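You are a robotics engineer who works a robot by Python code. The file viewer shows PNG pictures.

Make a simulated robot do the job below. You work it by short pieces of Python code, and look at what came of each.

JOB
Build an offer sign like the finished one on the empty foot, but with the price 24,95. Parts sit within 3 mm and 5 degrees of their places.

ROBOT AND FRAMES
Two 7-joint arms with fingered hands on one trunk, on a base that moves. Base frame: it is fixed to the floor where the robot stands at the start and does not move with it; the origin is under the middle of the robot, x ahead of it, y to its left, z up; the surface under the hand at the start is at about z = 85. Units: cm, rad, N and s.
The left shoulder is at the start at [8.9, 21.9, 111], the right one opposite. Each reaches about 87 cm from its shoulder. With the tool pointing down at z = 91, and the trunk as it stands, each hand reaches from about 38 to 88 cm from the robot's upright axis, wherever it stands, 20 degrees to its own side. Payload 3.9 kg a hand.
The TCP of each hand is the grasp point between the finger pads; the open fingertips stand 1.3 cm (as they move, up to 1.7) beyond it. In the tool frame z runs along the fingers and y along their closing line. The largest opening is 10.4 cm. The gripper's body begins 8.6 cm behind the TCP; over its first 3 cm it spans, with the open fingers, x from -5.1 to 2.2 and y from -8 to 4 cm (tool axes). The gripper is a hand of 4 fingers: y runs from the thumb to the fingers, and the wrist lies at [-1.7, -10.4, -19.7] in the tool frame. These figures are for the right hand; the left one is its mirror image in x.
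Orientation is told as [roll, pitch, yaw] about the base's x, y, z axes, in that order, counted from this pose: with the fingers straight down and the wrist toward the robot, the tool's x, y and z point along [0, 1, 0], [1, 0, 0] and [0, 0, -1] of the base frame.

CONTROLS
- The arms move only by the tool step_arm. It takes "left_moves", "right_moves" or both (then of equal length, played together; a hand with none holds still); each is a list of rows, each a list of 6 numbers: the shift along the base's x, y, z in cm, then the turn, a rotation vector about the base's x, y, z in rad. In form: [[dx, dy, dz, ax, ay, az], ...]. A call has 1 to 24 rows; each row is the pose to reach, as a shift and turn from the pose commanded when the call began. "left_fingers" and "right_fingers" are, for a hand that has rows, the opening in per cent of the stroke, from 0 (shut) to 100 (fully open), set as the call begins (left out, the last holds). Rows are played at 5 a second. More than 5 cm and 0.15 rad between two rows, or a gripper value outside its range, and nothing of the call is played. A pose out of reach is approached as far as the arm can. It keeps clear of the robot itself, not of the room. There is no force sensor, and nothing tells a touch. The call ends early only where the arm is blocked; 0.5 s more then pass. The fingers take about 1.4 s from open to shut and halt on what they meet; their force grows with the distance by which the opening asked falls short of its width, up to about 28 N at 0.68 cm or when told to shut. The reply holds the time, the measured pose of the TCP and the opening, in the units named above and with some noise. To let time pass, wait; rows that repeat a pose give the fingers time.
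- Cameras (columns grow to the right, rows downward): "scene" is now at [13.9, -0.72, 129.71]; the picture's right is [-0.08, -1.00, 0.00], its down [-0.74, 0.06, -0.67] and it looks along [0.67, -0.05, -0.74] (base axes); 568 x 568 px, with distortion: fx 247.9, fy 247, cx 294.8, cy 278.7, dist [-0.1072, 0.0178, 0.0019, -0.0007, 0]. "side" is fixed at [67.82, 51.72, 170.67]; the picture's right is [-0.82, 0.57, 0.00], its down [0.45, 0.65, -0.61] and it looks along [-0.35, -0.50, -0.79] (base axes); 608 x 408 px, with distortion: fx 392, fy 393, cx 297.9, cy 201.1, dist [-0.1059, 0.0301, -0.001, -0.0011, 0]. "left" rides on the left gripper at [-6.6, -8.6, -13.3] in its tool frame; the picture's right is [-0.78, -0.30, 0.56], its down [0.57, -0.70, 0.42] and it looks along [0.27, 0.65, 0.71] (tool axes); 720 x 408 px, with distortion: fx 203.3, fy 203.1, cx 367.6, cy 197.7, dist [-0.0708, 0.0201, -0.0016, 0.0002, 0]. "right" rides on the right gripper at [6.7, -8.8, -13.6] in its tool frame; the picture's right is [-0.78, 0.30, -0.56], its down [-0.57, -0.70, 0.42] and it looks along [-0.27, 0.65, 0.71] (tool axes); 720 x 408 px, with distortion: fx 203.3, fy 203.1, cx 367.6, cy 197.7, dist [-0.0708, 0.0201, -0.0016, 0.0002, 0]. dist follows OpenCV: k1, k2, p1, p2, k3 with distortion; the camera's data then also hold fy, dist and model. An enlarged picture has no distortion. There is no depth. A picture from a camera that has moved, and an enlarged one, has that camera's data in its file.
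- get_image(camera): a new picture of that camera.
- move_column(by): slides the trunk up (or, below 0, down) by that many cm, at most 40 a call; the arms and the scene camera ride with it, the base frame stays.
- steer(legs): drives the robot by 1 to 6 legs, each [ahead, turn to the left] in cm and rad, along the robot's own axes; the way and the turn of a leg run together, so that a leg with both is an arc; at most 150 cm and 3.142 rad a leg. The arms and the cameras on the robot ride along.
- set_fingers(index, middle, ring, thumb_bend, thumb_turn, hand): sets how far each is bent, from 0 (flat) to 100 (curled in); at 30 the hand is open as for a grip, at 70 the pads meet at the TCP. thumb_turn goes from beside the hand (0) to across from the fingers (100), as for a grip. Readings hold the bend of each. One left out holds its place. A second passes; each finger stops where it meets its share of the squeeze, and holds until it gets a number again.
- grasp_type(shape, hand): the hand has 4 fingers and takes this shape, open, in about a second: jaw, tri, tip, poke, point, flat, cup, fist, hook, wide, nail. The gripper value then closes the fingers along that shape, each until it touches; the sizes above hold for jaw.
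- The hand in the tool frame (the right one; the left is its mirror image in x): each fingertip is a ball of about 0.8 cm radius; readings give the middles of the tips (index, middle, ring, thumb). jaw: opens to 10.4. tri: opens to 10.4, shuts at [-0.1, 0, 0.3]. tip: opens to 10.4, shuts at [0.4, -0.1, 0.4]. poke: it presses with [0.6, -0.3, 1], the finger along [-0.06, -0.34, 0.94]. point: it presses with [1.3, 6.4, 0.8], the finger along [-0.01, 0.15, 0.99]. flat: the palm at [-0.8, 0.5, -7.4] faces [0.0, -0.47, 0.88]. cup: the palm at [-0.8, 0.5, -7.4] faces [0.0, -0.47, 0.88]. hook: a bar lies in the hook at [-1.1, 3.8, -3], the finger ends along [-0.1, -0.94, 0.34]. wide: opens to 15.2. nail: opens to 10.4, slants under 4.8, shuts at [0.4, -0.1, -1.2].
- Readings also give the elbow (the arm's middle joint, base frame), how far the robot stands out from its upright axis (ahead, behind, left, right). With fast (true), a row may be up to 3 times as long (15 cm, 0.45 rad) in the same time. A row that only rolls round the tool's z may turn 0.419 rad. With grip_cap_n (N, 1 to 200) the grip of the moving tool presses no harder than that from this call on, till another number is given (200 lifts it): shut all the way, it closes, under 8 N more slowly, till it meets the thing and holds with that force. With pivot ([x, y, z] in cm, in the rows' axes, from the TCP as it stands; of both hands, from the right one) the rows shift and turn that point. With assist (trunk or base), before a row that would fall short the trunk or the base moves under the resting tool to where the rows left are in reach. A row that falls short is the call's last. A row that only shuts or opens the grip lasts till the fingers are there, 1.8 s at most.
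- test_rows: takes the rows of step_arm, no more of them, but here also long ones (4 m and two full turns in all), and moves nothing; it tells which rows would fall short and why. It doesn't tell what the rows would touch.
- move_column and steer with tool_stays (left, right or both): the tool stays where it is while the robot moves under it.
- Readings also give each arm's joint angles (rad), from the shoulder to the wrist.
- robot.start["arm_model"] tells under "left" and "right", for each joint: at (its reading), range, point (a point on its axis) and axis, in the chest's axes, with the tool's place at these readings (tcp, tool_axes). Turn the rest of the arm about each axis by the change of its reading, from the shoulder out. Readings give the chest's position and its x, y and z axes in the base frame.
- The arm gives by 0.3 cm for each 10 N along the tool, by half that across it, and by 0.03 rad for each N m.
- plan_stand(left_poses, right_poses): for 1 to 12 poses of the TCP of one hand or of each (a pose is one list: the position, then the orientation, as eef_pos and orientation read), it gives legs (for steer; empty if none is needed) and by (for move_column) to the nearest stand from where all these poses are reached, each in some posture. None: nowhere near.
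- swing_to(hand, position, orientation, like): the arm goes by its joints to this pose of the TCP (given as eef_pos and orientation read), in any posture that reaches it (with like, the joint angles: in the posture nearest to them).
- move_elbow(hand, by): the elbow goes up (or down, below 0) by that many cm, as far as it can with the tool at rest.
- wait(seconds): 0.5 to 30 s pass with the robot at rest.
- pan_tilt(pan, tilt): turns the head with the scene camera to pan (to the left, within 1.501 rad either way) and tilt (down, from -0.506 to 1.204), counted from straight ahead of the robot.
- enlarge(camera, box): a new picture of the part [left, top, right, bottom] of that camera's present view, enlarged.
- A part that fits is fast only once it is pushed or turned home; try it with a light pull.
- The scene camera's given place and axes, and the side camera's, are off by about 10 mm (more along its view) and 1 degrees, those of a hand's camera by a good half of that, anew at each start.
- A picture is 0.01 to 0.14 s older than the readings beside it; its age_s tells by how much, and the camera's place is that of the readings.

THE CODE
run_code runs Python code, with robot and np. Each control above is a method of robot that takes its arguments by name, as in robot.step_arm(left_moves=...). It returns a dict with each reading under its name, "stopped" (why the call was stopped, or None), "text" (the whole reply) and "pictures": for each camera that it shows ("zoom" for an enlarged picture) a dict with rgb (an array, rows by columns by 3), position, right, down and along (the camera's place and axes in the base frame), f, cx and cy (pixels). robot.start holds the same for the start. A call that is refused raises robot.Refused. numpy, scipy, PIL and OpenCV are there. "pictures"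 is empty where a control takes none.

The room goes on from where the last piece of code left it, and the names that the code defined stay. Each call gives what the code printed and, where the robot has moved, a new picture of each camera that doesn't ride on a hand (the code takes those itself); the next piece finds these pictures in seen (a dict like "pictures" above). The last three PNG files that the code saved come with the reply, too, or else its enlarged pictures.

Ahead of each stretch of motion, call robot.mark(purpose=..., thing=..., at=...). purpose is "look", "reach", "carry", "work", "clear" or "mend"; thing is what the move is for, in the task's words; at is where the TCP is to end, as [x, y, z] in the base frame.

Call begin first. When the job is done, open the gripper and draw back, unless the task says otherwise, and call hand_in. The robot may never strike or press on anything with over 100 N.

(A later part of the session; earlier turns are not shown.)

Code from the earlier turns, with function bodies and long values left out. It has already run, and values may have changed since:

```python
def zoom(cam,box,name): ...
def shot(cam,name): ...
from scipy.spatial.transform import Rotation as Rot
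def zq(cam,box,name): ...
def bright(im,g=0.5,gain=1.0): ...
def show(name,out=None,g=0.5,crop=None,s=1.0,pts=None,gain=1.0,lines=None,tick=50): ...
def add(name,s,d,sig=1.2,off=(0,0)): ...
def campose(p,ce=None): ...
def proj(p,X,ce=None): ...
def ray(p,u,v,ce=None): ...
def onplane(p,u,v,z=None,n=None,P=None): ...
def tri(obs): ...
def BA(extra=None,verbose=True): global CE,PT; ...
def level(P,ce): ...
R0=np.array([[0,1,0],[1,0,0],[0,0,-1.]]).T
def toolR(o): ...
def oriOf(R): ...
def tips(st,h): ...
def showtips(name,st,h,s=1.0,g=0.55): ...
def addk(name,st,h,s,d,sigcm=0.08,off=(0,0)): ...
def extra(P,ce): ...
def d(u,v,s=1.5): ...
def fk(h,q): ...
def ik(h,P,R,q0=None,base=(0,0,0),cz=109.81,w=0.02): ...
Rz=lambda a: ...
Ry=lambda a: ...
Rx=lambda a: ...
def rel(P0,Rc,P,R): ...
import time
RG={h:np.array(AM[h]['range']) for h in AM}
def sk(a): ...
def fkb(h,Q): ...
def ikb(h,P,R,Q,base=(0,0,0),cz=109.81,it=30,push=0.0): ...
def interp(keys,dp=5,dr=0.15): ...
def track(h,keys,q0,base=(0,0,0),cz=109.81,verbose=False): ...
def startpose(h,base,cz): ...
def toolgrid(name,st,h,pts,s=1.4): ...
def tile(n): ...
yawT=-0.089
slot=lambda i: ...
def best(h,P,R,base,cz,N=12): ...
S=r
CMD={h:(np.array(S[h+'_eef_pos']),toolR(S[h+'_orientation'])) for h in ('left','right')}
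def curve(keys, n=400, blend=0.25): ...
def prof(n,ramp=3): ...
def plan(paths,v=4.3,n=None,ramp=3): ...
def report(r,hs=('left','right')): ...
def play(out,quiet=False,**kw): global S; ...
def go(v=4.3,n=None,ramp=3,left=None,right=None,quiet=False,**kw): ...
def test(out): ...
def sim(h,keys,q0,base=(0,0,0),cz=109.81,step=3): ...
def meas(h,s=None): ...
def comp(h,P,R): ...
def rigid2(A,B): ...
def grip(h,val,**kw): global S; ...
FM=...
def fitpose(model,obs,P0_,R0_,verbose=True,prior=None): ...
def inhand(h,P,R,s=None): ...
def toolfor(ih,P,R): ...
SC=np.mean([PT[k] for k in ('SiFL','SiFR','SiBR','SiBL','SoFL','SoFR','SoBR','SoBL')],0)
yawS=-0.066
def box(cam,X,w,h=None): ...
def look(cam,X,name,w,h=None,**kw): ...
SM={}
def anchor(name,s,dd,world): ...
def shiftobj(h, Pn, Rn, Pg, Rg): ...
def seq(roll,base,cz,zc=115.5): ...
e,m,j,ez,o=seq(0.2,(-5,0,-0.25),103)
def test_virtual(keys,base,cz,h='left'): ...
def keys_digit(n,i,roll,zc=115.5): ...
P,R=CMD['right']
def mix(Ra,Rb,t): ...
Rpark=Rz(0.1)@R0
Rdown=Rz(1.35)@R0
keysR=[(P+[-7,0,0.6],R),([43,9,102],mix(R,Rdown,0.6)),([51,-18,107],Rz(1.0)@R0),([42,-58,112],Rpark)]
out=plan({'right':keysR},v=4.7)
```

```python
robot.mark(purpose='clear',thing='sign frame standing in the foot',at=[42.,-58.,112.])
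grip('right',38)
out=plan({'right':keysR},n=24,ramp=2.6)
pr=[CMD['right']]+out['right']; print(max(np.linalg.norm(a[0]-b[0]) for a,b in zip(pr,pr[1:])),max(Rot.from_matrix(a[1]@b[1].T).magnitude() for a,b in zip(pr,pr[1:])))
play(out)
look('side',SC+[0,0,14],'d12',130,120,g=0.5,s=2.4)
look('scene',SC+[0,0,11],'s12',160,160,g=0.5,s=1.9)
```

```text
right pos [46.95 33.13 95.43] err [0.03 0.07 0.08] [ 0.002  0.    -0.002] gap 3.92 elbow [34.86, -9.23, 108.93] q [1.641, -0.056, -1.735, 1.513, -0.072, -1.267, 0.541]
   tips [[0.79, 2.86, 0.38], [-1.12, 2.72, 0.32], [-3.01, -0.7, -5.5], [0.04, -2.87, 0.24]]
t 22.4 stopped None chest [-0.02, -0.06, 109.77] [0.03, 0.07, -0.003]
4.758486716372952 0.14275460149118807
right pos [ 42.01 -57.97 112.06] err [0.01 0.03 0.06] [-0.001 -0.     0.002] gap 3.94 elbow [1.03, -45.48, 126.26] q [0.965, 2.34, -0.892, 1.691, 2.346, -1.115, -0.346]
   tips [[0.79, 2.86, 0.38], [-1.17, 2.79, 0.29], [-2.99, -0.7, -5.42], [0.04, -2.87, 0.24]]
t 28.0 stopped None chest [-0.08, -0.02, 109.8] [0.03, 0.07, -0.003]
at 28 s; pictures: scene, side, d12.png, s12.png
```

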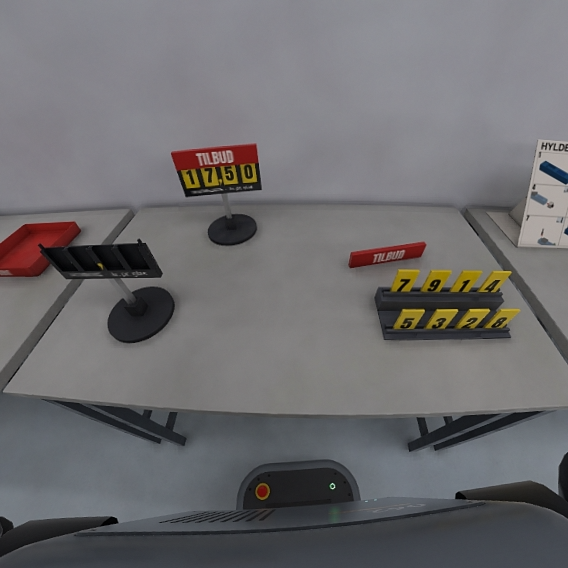

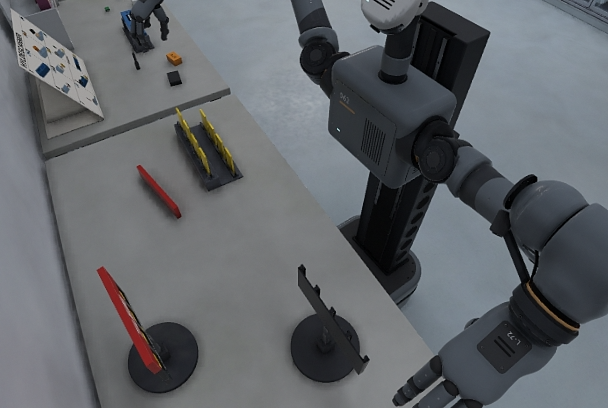

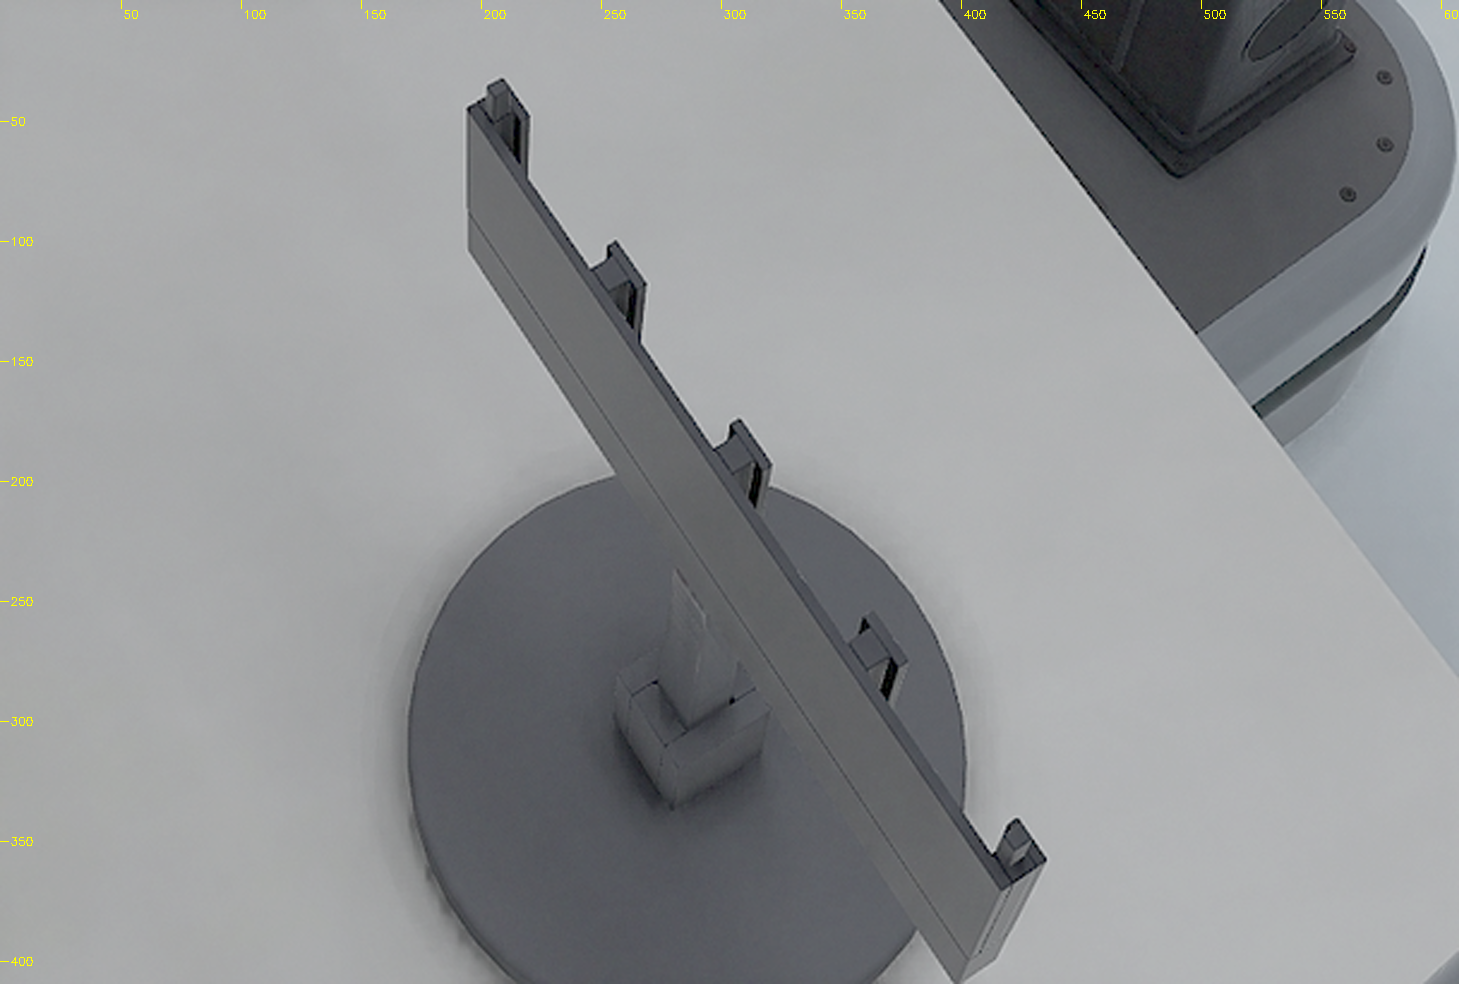

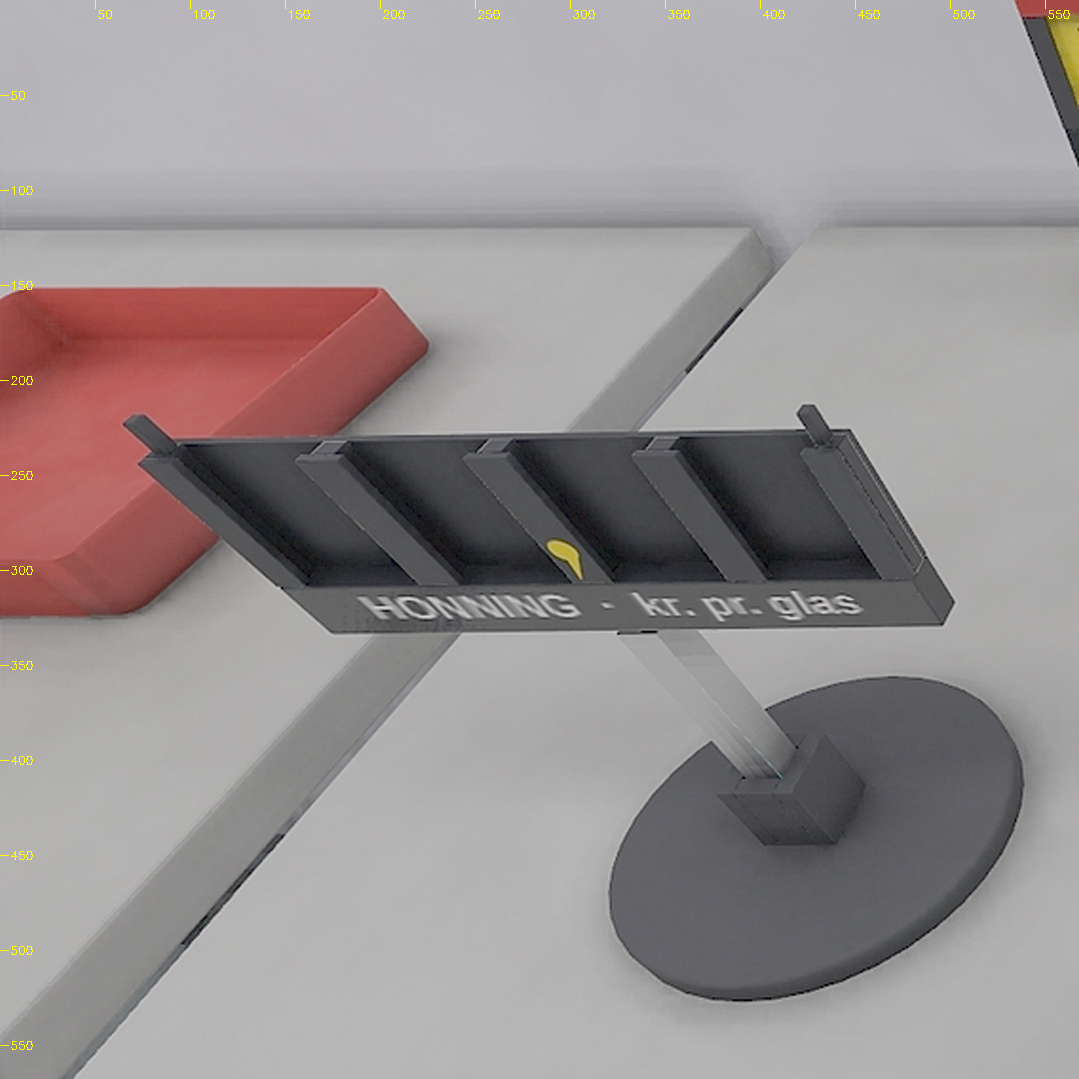

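```python
top=np.array([*SC[:2],105.4])
look('side',top+Rz(yawS)@[0,5,0],'d13L',100,68,g=0.45,s=2.2)
look('side',top+Rz(yawS)@[0,-5,0],'d13R',100,68,g=0.45,s=2.2)
look('side',tile(5)+[3,-4,-1],'d13T',70,48,g=0.6,s=2.2)
```

```text
at 28 s; pictures: d13L.png, d13R.png, d13T.png
```

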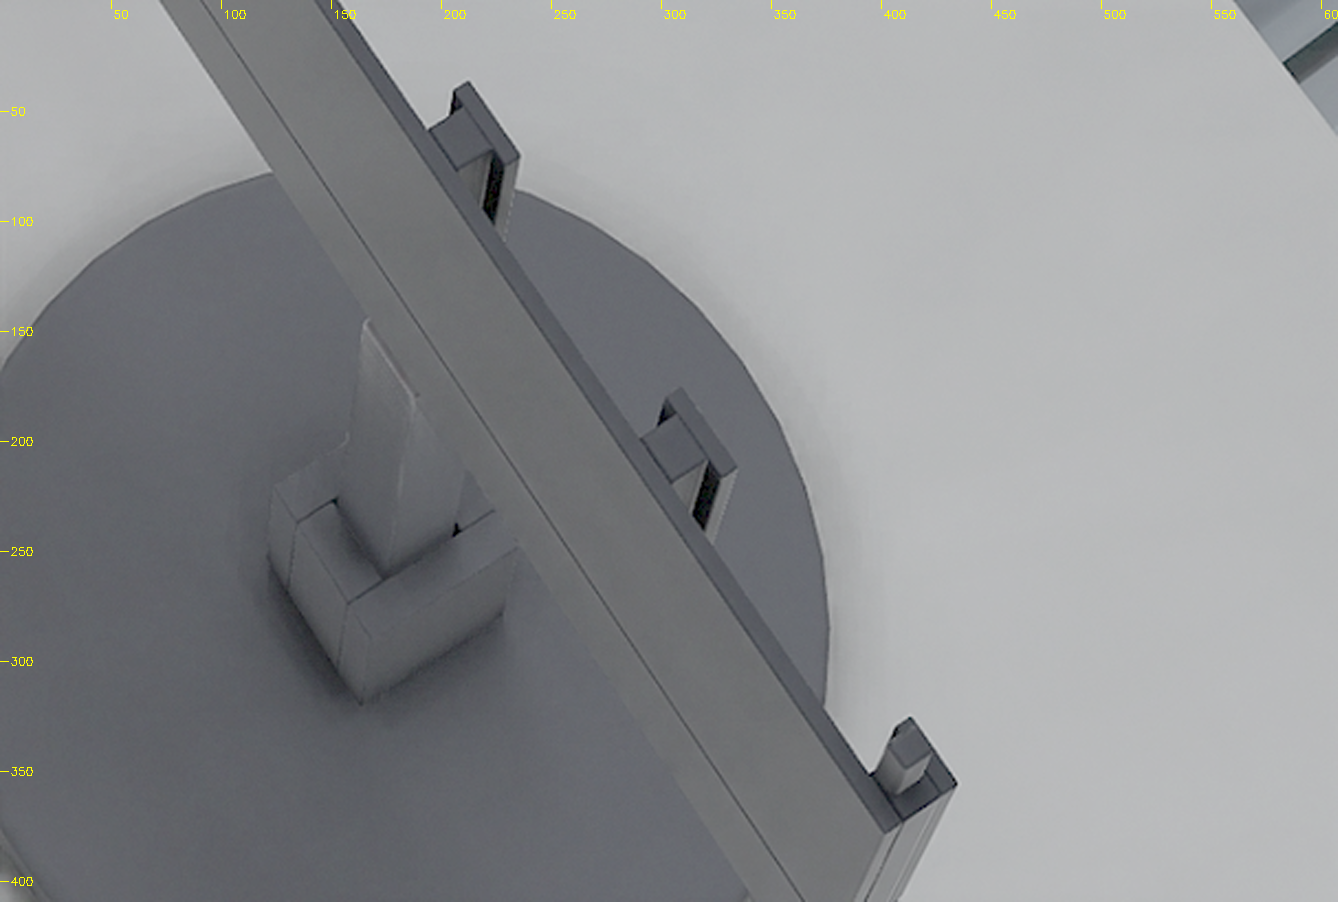

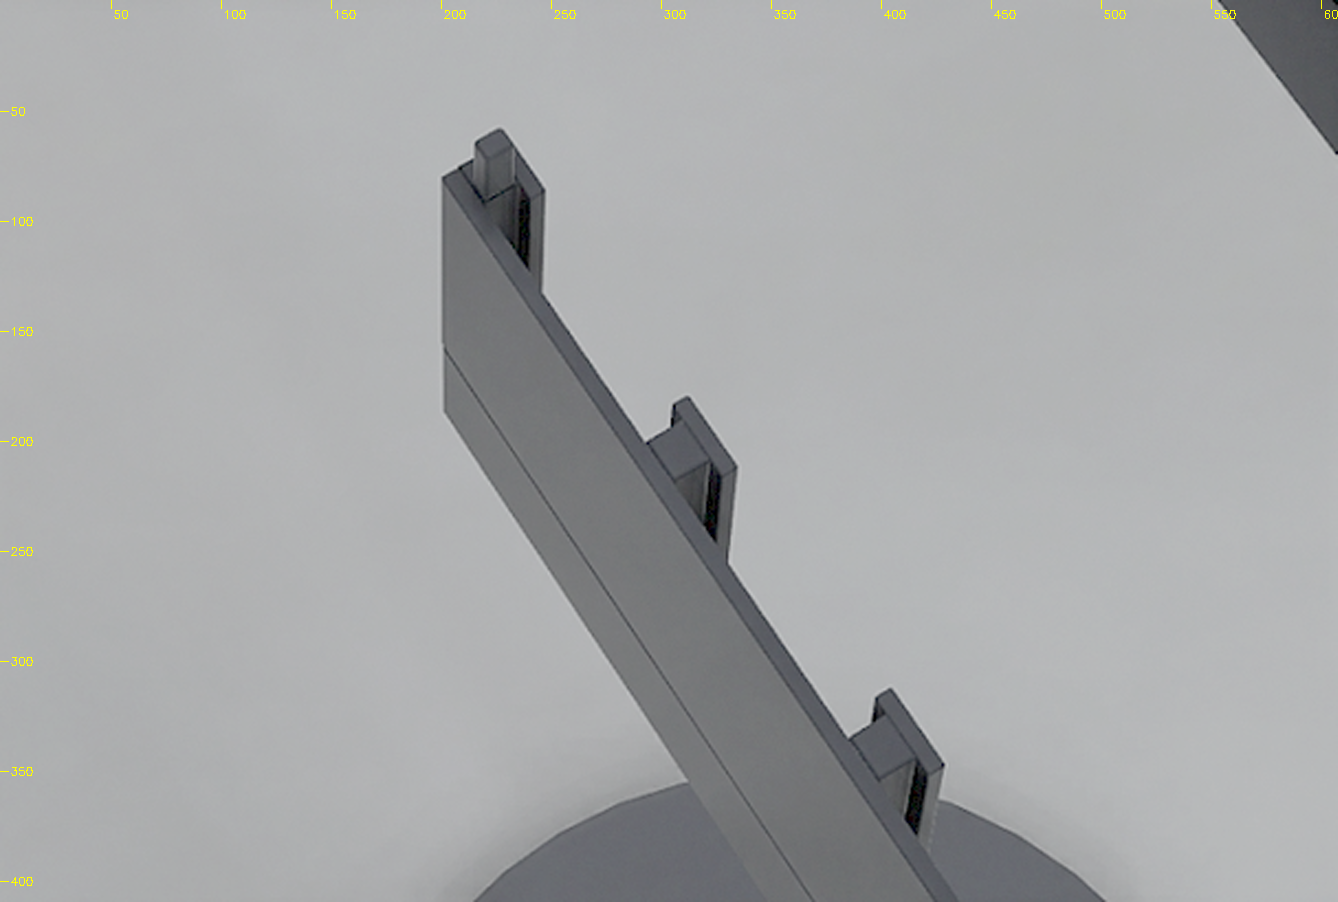

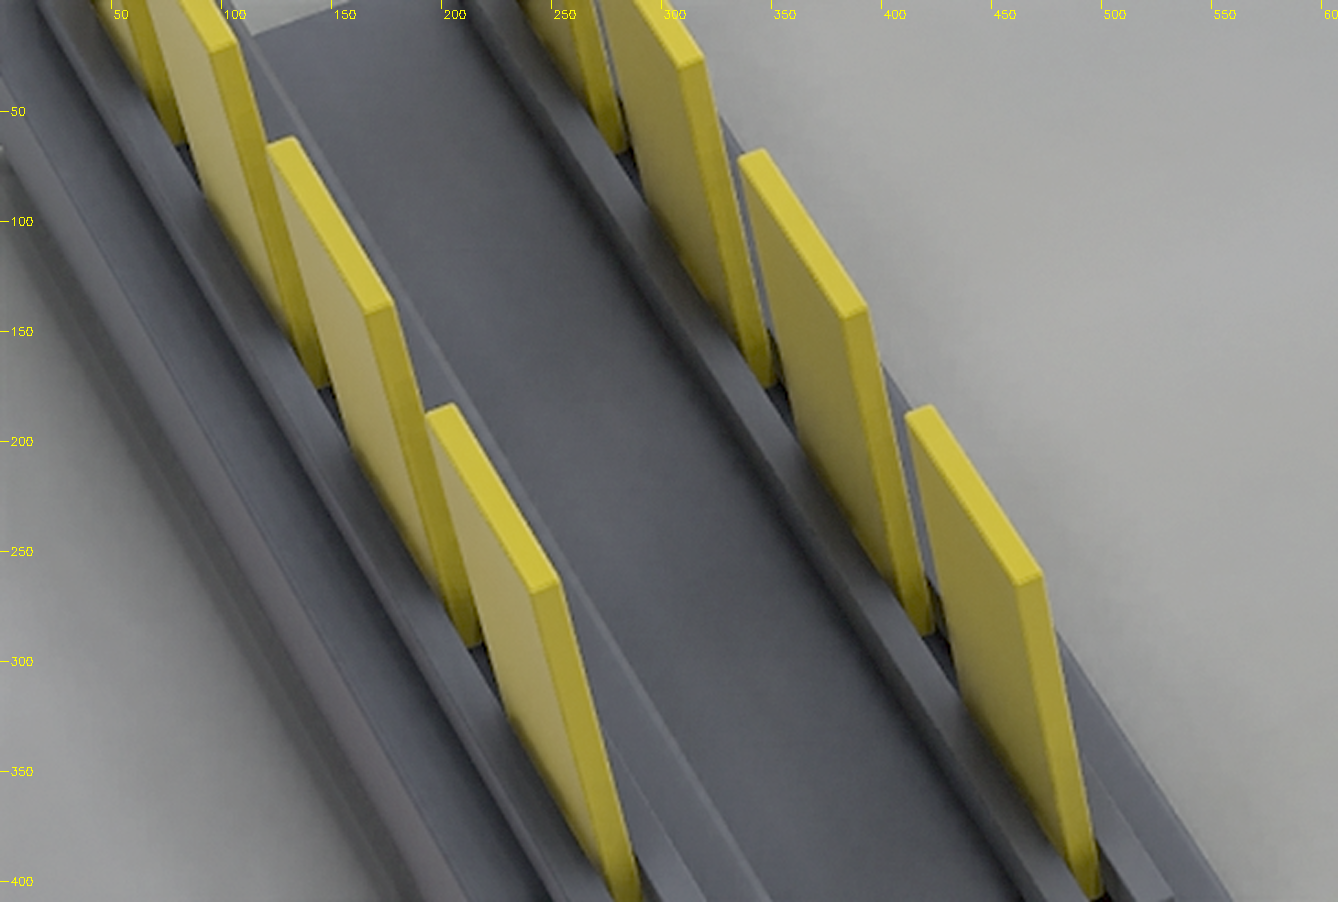

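```python
for roll,base,cz in ((0.2,(-5,0,-0.25),103),(0.2,(0,0,-0.3),103),(0.3,(0,0,-0.2),100),(0.5,(0,0,0),100),(0.3,(0,0,-0.3),110),(0.,(0,0,-0.35),103),(0.2,(0,0,-0.4),103)):
    print(roll,base,cz,test_virtual(keys_digit(2,0,roll)+keys_digit(4,1,roll)+keys_digit(9,2,roll)[:6],base,cz))
```

```text
Traceback (most recent call last):
  File "code48", line 2, in <module>
    print(roll,base,cz,test_virtual(keys_digit(2,0,roll)+keys_digit(4,1,roll)+keys_digit(9,2,roll)[:6],base,cz))
                       ~~~~~~~~~~~~^^^^^^^^^^^^^^^^^^^^^^^^^^^^^^^^^^^^^^^^^^^^^^^^^^^^^^^^^^^^^^^^^^^^^^^^^^^^
  File "code43", line 7, in test_virtual
    r=robot.test_rows(**{h+'_moves':rows}); return r['text'].split('\n')[0]
Refused: row 20 goes too far
at 28 s; pictures: scene, side
```

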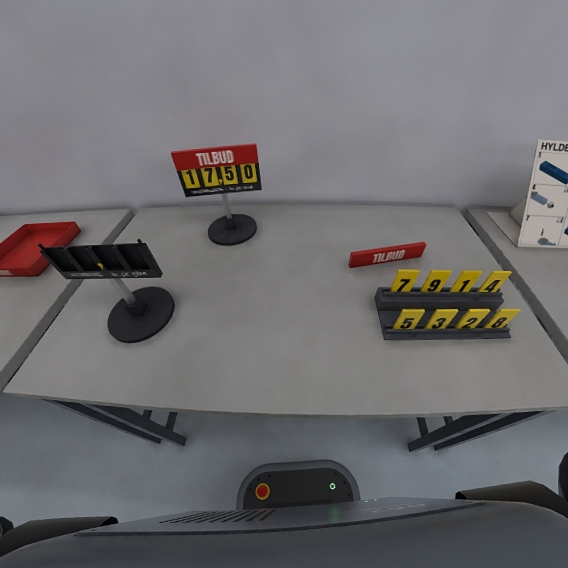

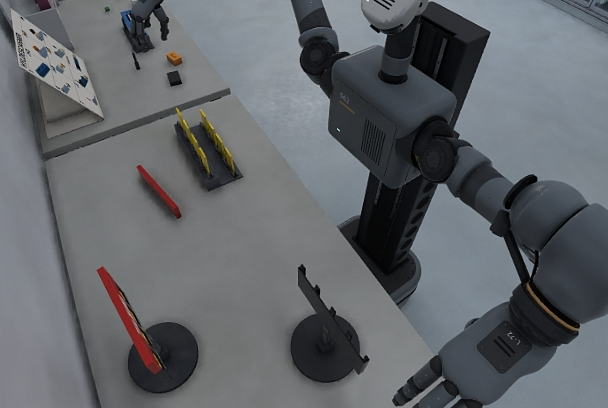

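```python
anchor('s12',1.9,dict(SoFL=(717,795),SoFR=(792,793),SoBR=(822,733)),SM)
Pf,Rf=fitpose(FM,[('s12',1.9,dict(FfTL=(138,463),FfBL=(332,633),FfBR=(943,625),FbBR=(955,602),FfTR=(832,450),FbTR=(849,429),D1L=(296,458),D2L=(462,456),D3L=(632,454))),
 ('d13L',2.2,dict(FbTL=(885,832),FfTL=(957,784),D1L=(737,467),D1R=(682,387),D2L=(520,156),D2R=(469,81))),('d13R',2.2,dict(FbTR=(442,177),FbBR=(444,411),D4L=(545,189),D3R=(689,396),D3L=(737,466),D2R=(891,688),D2L=(944,765)))],np.array([*SC[:2],98.]),Rz(yawS))
print(Pf,'rot',Rot.from_matrix(Rz(-yawS)@Rf).as_rotvec())
def inF(n,s,u,v,z=7.4): return np.round((onplane(n,*d(u,v,s),n=Rf[:,2],P=Pf+Rf[:,2]*z)-Pf)@Rf,2)
for n,pp in (('d13L',[(428,130),(456,170),(492,149),(464,110),(640,441),(673,481),(706,460),(676,419),(870,775),(902,820)]),('d13R',[(647,443),(676,481),(709,461),(683,421),(849,738),(880,781),(915,759),(886,716),(487,202),(517,184),(458,168)])):
    print(n,[inF(n,2.2,*p).tolist() for p in pp])
print('peg top',[inF('d13R',2.2,*p,z=8.6).tolist() for p in ((474,142),(500,128),(515,146),(487,159))],[inF('d13L',2.2,*p,z=8.6).tolist() for p in ((886,746),(915,730),(932,754),(904,770))])
c=[onplane('d13T',*d(u,v,2.2),z=92.9) for u,v in ((905,413),(932,403),(1044,572),(1016,583))]; print([np.round(Rz(-yawT)@(x-c[0]),2) for x in c])
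for roll,base,cz in ((0.2,(-5,0,-0.25),103),(0.2,(0,0,-0.3),103),(0.3,(0,0,-0.2),100),(0.5,(0,0,0),100),(0.3,(0,0,-0.3),110),(0.,(0,0,-0.35),103),(0.2,(0,0,-0.4),103)):
    print(roll,base,cz,test_virtual(keys_digit(2,0,roll)+keys_digit(4,1,roll)[:6],base,cz))
```

```text
s12 shift cm [-0.02  0.02] res [[0.07, 0.03], [0.04, -0.02], [-0.11, -0.01]]
s12 {'FfTL': [0.01, -0.04], 'FfBL': [-0.03, 0.01], 'FfBR': [-0.02, 0.03], 'FbBR': [0.03, -0.07], 'FfTR': [0.03, 0.05], 'FbTR': [0.05, -0.09], 'D1L': [-0.05, 0.04], 'D2L': [0.01, 0.03], 'D3L': [-0.02, 0.02]}
d13L {'FbTL': [-0.05, 0.04], 'FfTL': [-0.01, -0.01], 'D1L': [0.02, 0.03], 'D1R': [-0.02, -0.01], 'D2L': [0.03, 0.02], 'D2R': [-0.01, -0.01]}
d13R {'FbTR': [-0.01, 0.02], 'FbBR': [-0.02, -0.05], 'D4L': [0.03, 0.02], 'D3R': [-0.02, -0.04], 'D3L': [0.03, 0.02], 'D2R': [-0.0, -0.03], 'D2L': [0.03, 0.01]}
[47.752 32.759 97.909] rot [-0.001  0.002  0.001]
d13L [[0.28, -0.35, 7.4], [0.27, 0.32, 7.4], [-0.32, 0.34, 7.4], [-0.3, -0.33, 7.4], [0.29, 4.67, 7.4], [0.23, 5.32, 7.4], [-0.31, 5.32, 7.4], [-0.29, 4.68, 7.4], [0.27, 9.65, 7.4], [0.26, 10.29, 7.4]]
d13R [[0.29, -5.32, 7.4], [0.26, -4.63, 7.4], [-0.3, -4.64, 7.4], [-0.31, -5.33, 7.4], [0.29, -0.34, 7.4], [0.27, 0.37, 7.4], [-0.3, 0.36, 7.4], [-0.31, -0.34, 7.4], [0.23, -9.64, 7.4], [-0.29, -9.66, 7.4], [0.3, -10.32, 7.4]]
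peg top [[0.23, -10.0, 8.6], [-0.2, -10.0, 8.6], [-0.23, -9.65, 8.6], [0.21, -9.68, 8.6]] [[0.23, 9.66, 8.6], [-0.2, 9.69, 8.6], [-0.21, 10.03, 8.6], [0.21, 10.0, 8.6]]
[array([0., 0., 0.]), array([-0.44,  0.01,  0.  ]), array([-0.46,  4.15,  0.  ]), array([-0.  ,  4.15,  0.  ])]
0.2 (-5, 0, -0.25) 103 left hand would fall short: row 12, 13 (row 12: the arm would meet the robot's body; short by 2.9 cm and 0.0 rad; another posture of the arm reaches the last pose; with assist the robot looks for a place from which the rows are in reach)
0.2 (0, 0, -0.3) 103 left hand would fall short: row 2, 3, 4, 5, 6, 11, 12, 13, 14, 15 (row 2: joint 2 at its end (1 is at the shoulder); short by 23.3 cm and 0.0 rad; another posture of the arm reaches the last pose; with assist the robot looks for a place from which the rows are in reach)
0.3 (0, 0, -0.2) 100 left hand would fall short: row 12, 13 (row 12: the arm would meet the robot's body; short by 2.0 cm and 0.0 rad; another posture of the arm reaches the last pose; with assist the robot looks for a place from which the rows are in reach)
0.5 (0, 0, 0) 100 left hand would fall short: row 11, 12, 13, 14 (row 11: the arm would meet the robot's body; short by 2.0 cm and 0.0 rad; another posture of the arm reaches the last pose; with assist the robot looks for a place from which the rows are in reach)
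0.3 (0, 0, -0.3) 110 left hand would fall short: row 2, 3, 4, 5, 6, 11, 12, 13, 14, 15 (row 2: joint 2 at its end (1 is at the shoulder); short by 21.5 cm and 0.0 rad; another posture of the arm reaches the last pose; with assist the robot looks for a place from which the rows are in reach)
0.0 (0, 0, -0.35) 103 left hand would fall short: row 2, 3, 4, 5, 6, 11, 12, 13, 14, 15 (row 2: joint 2 at its end (1 is at the shoulder); short by 25.8 cm and 0.0 rad; another posture of the arm reaches the last pose; with assist the robot looks for a place from which the rows are in reach)
0.2 (0, 0, -0.4) 103 left hand would fall short: row 2, 3, 4, 5, 6, 11, 12, 13, 14, 15 (row 2: joint 2 at its end (1 is at the shoulder); short by 19.9 cm and 0.0 rad; another posture of the arm reaches the last pose; with assist the robot looks for a place from which the rows are in reach)
at 28 s; pictures: scene, side
```

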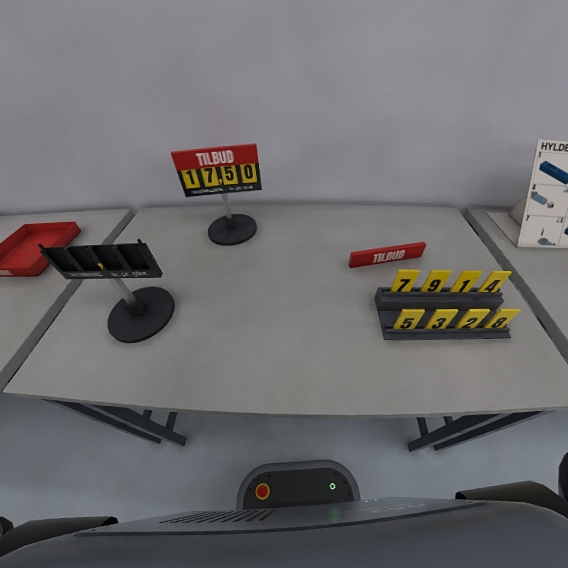

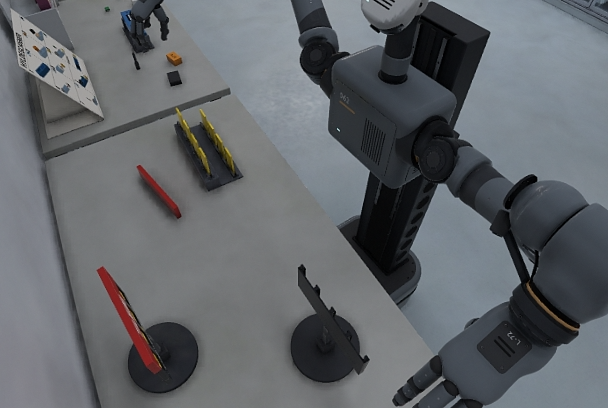

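```python
FP,FR=Pf.copy(),Rz(yawS)
slot=lambda i: FP+FR@np.array([0,7.5-5*i,7.4])
HC=np.mean([PT[k] for k in ('HtBL','HtFL','HtBR','HtFR')],0); hv=PT['HtBL']+PT['HtFL']-PT['HtBR']-PT['HtFR']; yawH=np.arctan2(-hv[0],hv[1]); print(HC,yawH)
def ikv(h,Pc,Rc,Q,it=4,av=0.0):
    rg=RG[h]
    for k in range(it):
        p,r,pts,J=fkb(h,Q)
        e=np.concatenate([Pc-p,30*Rot.from_matrix(Rc@r.transpose(0,2,1)).as_rotvec()],1)
        Ji=J.transpose(0,2,1)@np.linalg.inv(J@J.transpose(0,2,1)+np.eye(6)*1.0)
        dq=np.einsum('nij,nj->ni',Ji,e)
        if av and k<it-1:
            g=np.maximum(0,0.25-(Q-rg[:,0]))-np.maximum(0,0.25-(rg[:,1]-Q)); dq+=av*np.einsum('nij,nj->ni',np.eye(7)-Ji@J,g)
        dq*=np.minimum(1,0.5/np.abs(dq).max(1).clip(1e-9))[:,None]; Q=np.clip(Q+dq,rg[:,0],rg[:,1])
    p,r,pts,J=fkb(h,Q)
    return Q,np.linalg.norm(np.concatenate([Pc-p,30*Rot.from_matrix(Rc@r.transpose(0,2,1)).as_rotvec()],1),axis=1),pts
def fullkeys(roll):
    Ra=Rz(yawT)@Rx(-roll)@R0; Rb=Rz(yawS)@Rx(-roll)@R0; Rh=Rz(yawH)@Rx(-roll)@R0; keys=[]
    M=([47,12,114.5],Rb)
    for i,n in enumerate((2,4,9,5)):
        T=tile(n); sl=slot(i); U=([T[0]+1,T[1]+4,104.5],Ra); V=([*sl[:2],113.5],Rb)
        keys+=[M,U,(T-[0,0,.6],Ra),U,M,V,([*sl[:2],106.8],Rb),V]
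    return keys+[M,(HC+[0,0,7],Rh),(HC-[0,0,1],Rh),(HC+[0,0,7],Rh),M,([*SC[:2],113],Rb),([*SC[:2],109],Rb)]
def batch(roll,stands,nsw=5):
    pts_=interp(fullkeys(roll),5,0.1); St=np.repeat(np.array(stands,float),nsw,0); N=len(St)
    Rb=Rot.from_euler('z',St[:,2:3]).as_matrix(); o=St[:,[0,1,3]]
    loc=lambda P,R:(np.einsum('nji,nj->ni',Rb,P-o),Rb.transpose(0,2,1)@R)
    seeds=np.array([[.8,1.2,-.1,2.1,1.3,-1.9,1.1],[1.2,1.4,-.4,2.1,1.6,-1.7,1.2],[1.6,1.5,-.8,2.1,1.7,-1.6,1.2],[1.9,1.5,-1.1,2.1,1.8,-1.4,1.2],[2.2,1.5,-1.5,2.1,2.,-1.2,1.2]])
    Q=np.tile(seeds,(len(stands),1)); Q,e,p=ikv('left',*loc(*fullkeys(roll)[0]),Q,25); Q0=Q.copy(); el0=p[:,3]
    E=np.zeros(N); M=np.full((N,7),9.); DQ=np.zeros(N); EY=np.full(N,99.); Q2=np.full(N,9.)
    for P,R in pts_:
        Qn,e,p=ikv('left',*loc(P,R),Q,4,0.3); DQ=np.maximum(DQ,np.abs(Qn-Q).max(1)); Q=Qn
        E=np.maximum(E,e); M=np.minimum(M,np.minimum(Q-RG['left'][:,0],RG['left'][:,1]-Q)); Q2=np.minimum(Q2,Q[:,1]); EY=np.minimum(EY,p[:,3,1])
    return [(roll,St[i].tolist(),i%nsw,E[i],M[i].min(),int(M[i].argmin())+1,DQ[i],Q2[i],EY[i],Q0[i],el0[i]) for i in range(N)]
t0=time.time(); RES=[]
stands=[(bx,by,hd,cz) for bx,by in ((0,0),(-5,0),(-10,0),(-10,-8),(-15,-8)) for hd in (-0.15,-0.3,-0.45) for cz in (98,106,114,122)]
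for roll in (0.,0.2,0.35): RES+=batch(roll,stands)
print(time.time()-t0)
good=[r for r in RES if r[3]<0.3]; good.sort(key=lambda r:-min(r[4],0.3)+0.3*r[6]-0.3*min(r[7],0.2))
for r in good[:45]: print(r[0],r[1],r[2],'m %.2f j%d dq %.2f q2 %.2f ey %.1f'%r[4:9],np.round(r[9],2),np.round(r[10]))
```

```text
[ 60.367 -27.094  89.684] 0.13859684668460237
21.228327751159668
0.35 [-10.0, -8.0, -0.15, 98.0] 3 m 0.33 j4 dq 0.22 q2 0.20 ey 12.5 [ 1.83  1.69 -1.06  1.81  1.91 -1.43  0.86] [16. 47. 14.]
0.35 [-10.0, -8.0, -0.15, 98.0] 4 m 0.31 j4 dq 0.23 q2 0.22 ey 11.6 [ 2.21  1.72 -1.5   1.81  1.96 -1.36  0.84] [14. 47. 16.]
0.2 [-15.0, -8.0, -0.3, 106.0] 4 m 0.31 j4 dq 0.24 q2 0.28 ey 14.8 [ 2.13  1.89 -1.62  1.95  1.75 -1.32  0.81] [11. 49. 13.]
0.2 [-15.0, -8.0, -0.3, 106.0] 3 m 0.32 j4 dq 0.25 q2 0.27 ey 15.9 [ 1.7   1.88 -1.16  1.94  1.76 -1.34  0.82] [11. 49. 12.]
0.2 [-15.0, -8.0, -0.3, 98.0] 4 m 0.38 j6 dq 0.25 q2 0.28 ey 13.9 [ 2.23  1.75 -1.54  1.72  1.8  -1.49  0.76] [14. 47. 15.]
0.2 [-15.0, -8.0, -0.3, 98.0] 3 m 0.32 j6 dq 0.26 q2 0.26 ey 14.7 [ 1.82  1.73 -1.08  1.72  1.76 -1.56  0.77] [15. 48. 14.]
0.2 [-15.0, -8.0, -0.3, 106.0] 2 m 0.32 j2 dq 0.28 q2 0.22 ey 15.8 [ 1.32  1.87 -0.76  1.93  1.76 -1.36  0.82] [12. 49. 12.]
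0.2 [-10.0, -8.0, -0.3, 98.0] 3 m 0.27 j4 dq 0.20 q2 0.32 ey 16.2 [ 1.85  1.86 -1.05  1.89  1.83 -1.59  0.84] [11. 48. 13.]
0.0 [-15.0, -8.0, -0.45, 98.0] 4 m 0.29 j6 dq 0.25 q2 0.38 ey 17.0 [ 2.27  1.89 -1.53  1.81  1.62 -1.71  0.72] [10. 48. 13.]
0.0 [-10.0, -8.0, -0.3, 98.0] 4 m 0.33 j6 dq 0.26 q2 0.16 ey 10.4 [ 2.3   1.79 -1.52  1.91  1.72 -1.66  0.8 ] [12. 48. 15.]
0.35 [-10.0, -8.0, -0.15, 98.0] 2 m 0.29 j6 dq 0.22 q2 0.16 ey 12.4 [ 1.53  1.63 -0.7   1.8   1.84 -1.52  0.89] [18. 48. 12.]
0.35 [-15.0, -8.0, -0.3, 106.0] 3 m 0.28 j4 dq 0.23 q2 0.38 ey 19.3 [ 1.67  1.94 -1.16  1.93  1.88 -1.23  0.81] [10. 49. 12.]
0.35 [-15.0, -8.0, -0.3, 98.0] 4 m 0.33 j4 dq 0.33 q2 0.40 ey 17.4 [ 2.2   1.8  -1.53  1.72  1.89 -1.42  0.78] [13. 48. 14.]
0.2 [-10.0, -8.0, -0.3, 98.0] 4 m 0.26 j4 dq 0.20 q2 0.34 ey 15.3 [ 2.27  1.87 -1.5   1.89  1.83 -1.56  0.83] [11. 48. 14.]
0.35 [-15.0, -8.0, -0.3, 106.0] 4 m 0.27 j4 dq 0.23 q2 0.39 ey 18.0 [ 2.11  1.94 -1.61  1.94  1.85 -1.24  0.81] [10. 49. 12.]
0.35 [-15.0, -8.0, -0.15, 106.0] 4 m 0.39 j4 dq 0.27 q2 0.12 ey 10.4 [ 2.07  1.7  -1.59  1.85  1.89 -1.14  0.8 ] [16. 47. 15.]
0.2 [-10.0, -8.0, -0.15, 98.0] 4 m 0.39 j4 dq 0.25 q2 0.09 ey 8.2 [ 2.24  1.66 -1.51  1.81  1.88 -1.45  0.82] [16. 46. 17.]
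0.35 [-15.0, -8.0, -0.15, 106.0] 3 m 0.39 j4 dq 0.27 q2 0.12 ey 11.5 [ 1.68  1.69 -1.15  1.84  1.83 -1.22  0.83] [17. 48. 12.]
0.2 [-10.0, -8.0, -0.15, 98.0] 3 m 0.38 j6 dq 0.25 q2 0.08 ey 8.9 [ 1.88  1.63 -1.09  1.81  1.81 -1.53  0.84] [17. 47. 15.]
0.2 [-15.0, -8.0, -0.45, 98.0] 4 m 0.26 j4 dq 0.26 q2 0.55 ey 21.8 [ 2.25  1.95 -1.51  1.79  1.74 -1.61  0.76] [ 9. 49. 12.]
0.2 [-15.0, -8.0, -0.45, 98.0] 3 m 0.26 j6 dq 0.26 q2 0.52 ey 22.7 [ 1.82  1.96 -1.08  1.78  1.77 -1.61  0.76] [ 9. 49. 12.]
0.35 [-15.0, -8.0, -0.3, 106.0] 2 m 0.30 j4 dq 0.39 q2 0.32 ey 19.1 [ 1.28  1.94 -0.77  1.91  1.9  -1.23  0.81] [10. 49. 12.]
0.35 [-15.0, -8.0, -0.15, 106.0] 2 m 0.41 j4 dq 0.28 q2 0.08 ey 11.5 [ 1.37  1.63 -0.77  1.83  1.76 -1.31  0.85] [18. 48. 10.]
0.35 [-15.0, -8.0, -0.3, 98.0] 3 m 0.28 j6 dq 0.32 q2 0.37 ey 18.4 [ 1.78  1.79 -1.06  1.71  1.87 -1.47  0.8 ] [14. 48. 13.]
0.35 [-10.0, 0.0, -0.3, 98.0] 4 m 0.38 j2 dq 0.29 q2 0.08 ey 8.5 [ 2.27  1.79 -1.51  1.95  1.88 -1.42  1.04] [13. 48. 15.]
0.35 [-10.0, 0.0, -0.3, 98.0] 3 m 0.37 j2 dq 0.29 q2 0.07 ey 9.1 [ 1.86  1.77 -1.06  1.94  1.86 -1.47  1.06] [14. 48. 14.]
0.2 [-10.0, -8.0, -0.15, 106.0] 2 m 0.29 j4 dq 0.25 q2 0.04 ey 9.9 [ 1.41  1.73 -0.77  2.02  1.74 -1.39  0.9 ] [15. 49. 11.]
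0.35 [-15.0, -8.0, -0.15, 114.0] 3 m 0.29 j4 dq 0.29 q2 0.07 ey 11.6 [ 1.55  1.77 -1.21  2.    1.76 -1.02  0.87] [15. 49. 11.]
0.35 [-15.0, -8.0, -0.15, 106.0] 1 m 0.39 j6 dq 0.28 q2 0.04 ey 11.1 [ 1.06  1.43 -0.33  1.82  1.58 -1.5   0.87] [22. 48.  5.]
0.35 [-15.0, -8.0, -0.15, 98.0] 3 m 0.32 j6 dq 0.35 q2 0.11 ey 10.3 [ 1.83  1.56 -1.1   1.62  1.85 -1.42  0.79] [20. 46. 14.]
0.35 [-10.0, -8.0, -0.15, 106.0] 2 m 0.25 j4 dq 0.21 q2 0.14 ey 13.2 [ 1.33  1.8  -0.73  2.01  1.87 -1.26  0.89] [13. 49. 11.]
0.35 [-15.0, -8.0, -0.15, 98.0] 4 m 0.40 j6 dq 0.37 q2 0.12 ey 9.5 [ 2.16  1.58 -1.52  1.62  1.95 -1.32  0.76] [18. 45. 17.]
0.35 [-15.0, -8.0, -0.15, 114.0] 4 m 0.29 j4 dq 0.28 q2 0.07 ey 10.4 [ 1.98  1.77 -1.68  2.01  1.79 -0.96  0.85] [14. 48. 13.]
0.35 [-15.0, -8.0, -0.15, 114.0] 2 m 0.31 j4 dq 0.29 q2 0.04 ey 11.6 [ 1.2   1.73 -0.82  1.99  1.72 -1.08  0.88] [16. 49.  9.]
0.2 [-10.0, -8.0, -0.15, 106.0] 3 m 0.27 j4 dq 0.24 q2 0.07 ey 9.9 [ 1.74  1.77 -1.14  2.03  1.78 -1.33  0.89] [14. 48. 13.]
0.0 [-15.0, -8.0, -0.3, 106.0] 4 m 0.37 j4 dq 0.34 q2 0.08 ey 9.7 [ 2.17  1.81 -1.65  1.97  1.62 -1.43  0.81] [13. 48. 14.]
0.35 [-10.0, -8.0, -0.15, 106.0] 3 m 0.23 j4 dq 0.21 q2 0.18 ey 13.2 [ 1.69  1.83 -1.12  2.03  1.89 -1.22  0.88] [13. 49. 12.]
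0.2 [-10.0, -8.0, -0.15, 98.0] 2 m 0.28 j6 dq 0.25 q2 0.04 ey 8.8 [ 1.61  1.57 -0.75  1.8   1.73 -1.63  0.86] [19. 47. 12.]
0.0 [-15.0, -8.0, -0.3, 106.0] 3 m 0.37 j6 dq 0.35 q2 0.08 ey 10.4 [ 1.75  1.81 -1.19  1.96  1.61 -1.47  0.81] [13. 48. 13.]
0.2 [-10.0, -8.0, -0.15, 106.0] 4 m 0.27 j4 dq 0.24 q2 0.08 ey 8.9 [ 2.15  1.78 -1.58  2.04  1.8  -1.28  0.88] [13. 48. 14.]
0.35 [-10.0, -8.0, -0.15, 106.0] 4 m 0.22 j4 dq 0.21 q2 0.19 ey 11.9 [ 2.12  1.84 -1.57  2.03  1.89 -1.19  0.87] [12. 48. 13.]
0.35 [-15.0, -8.0, -0.15, 114.0] 1 m 0.32 j4 dq 0.29 q2 0.00 ey 11.3 [ 0.79  1.52 -0.29  1.97  1.56 -1.29  0.89] [18. 49.  3.]
0.35 [-5.0, 0.0, -0.3, 98.0] 4 m 0.24 j2 dq 0.24 q2 0.15 ey 9.7 [ 2.33  1.88 -1.47  2.09  1.92 -1.48  1.12] [10. 48. 14.]
0.0 [-10.0, -8.0, -0.3, 98.0] 3 m 0.24 j6 dq 0.26 q2 0.15 ey 11.1 [ 1.91  1.77 -1.1   1.9   1.7  -1.71  0.81] [14. 48. 14.]
0.35 [-15.0, -8.0, -0.15, 114.0] 0 m 0.33 j4 dq 0.29 q2 -0.04 ey 10.8 [ 0.71  1.12 -0.01  1.95  1.27 -1.63  0.84] [23. 46. -6.]
at 28 s; pictures: none, as the robot has not moved
```

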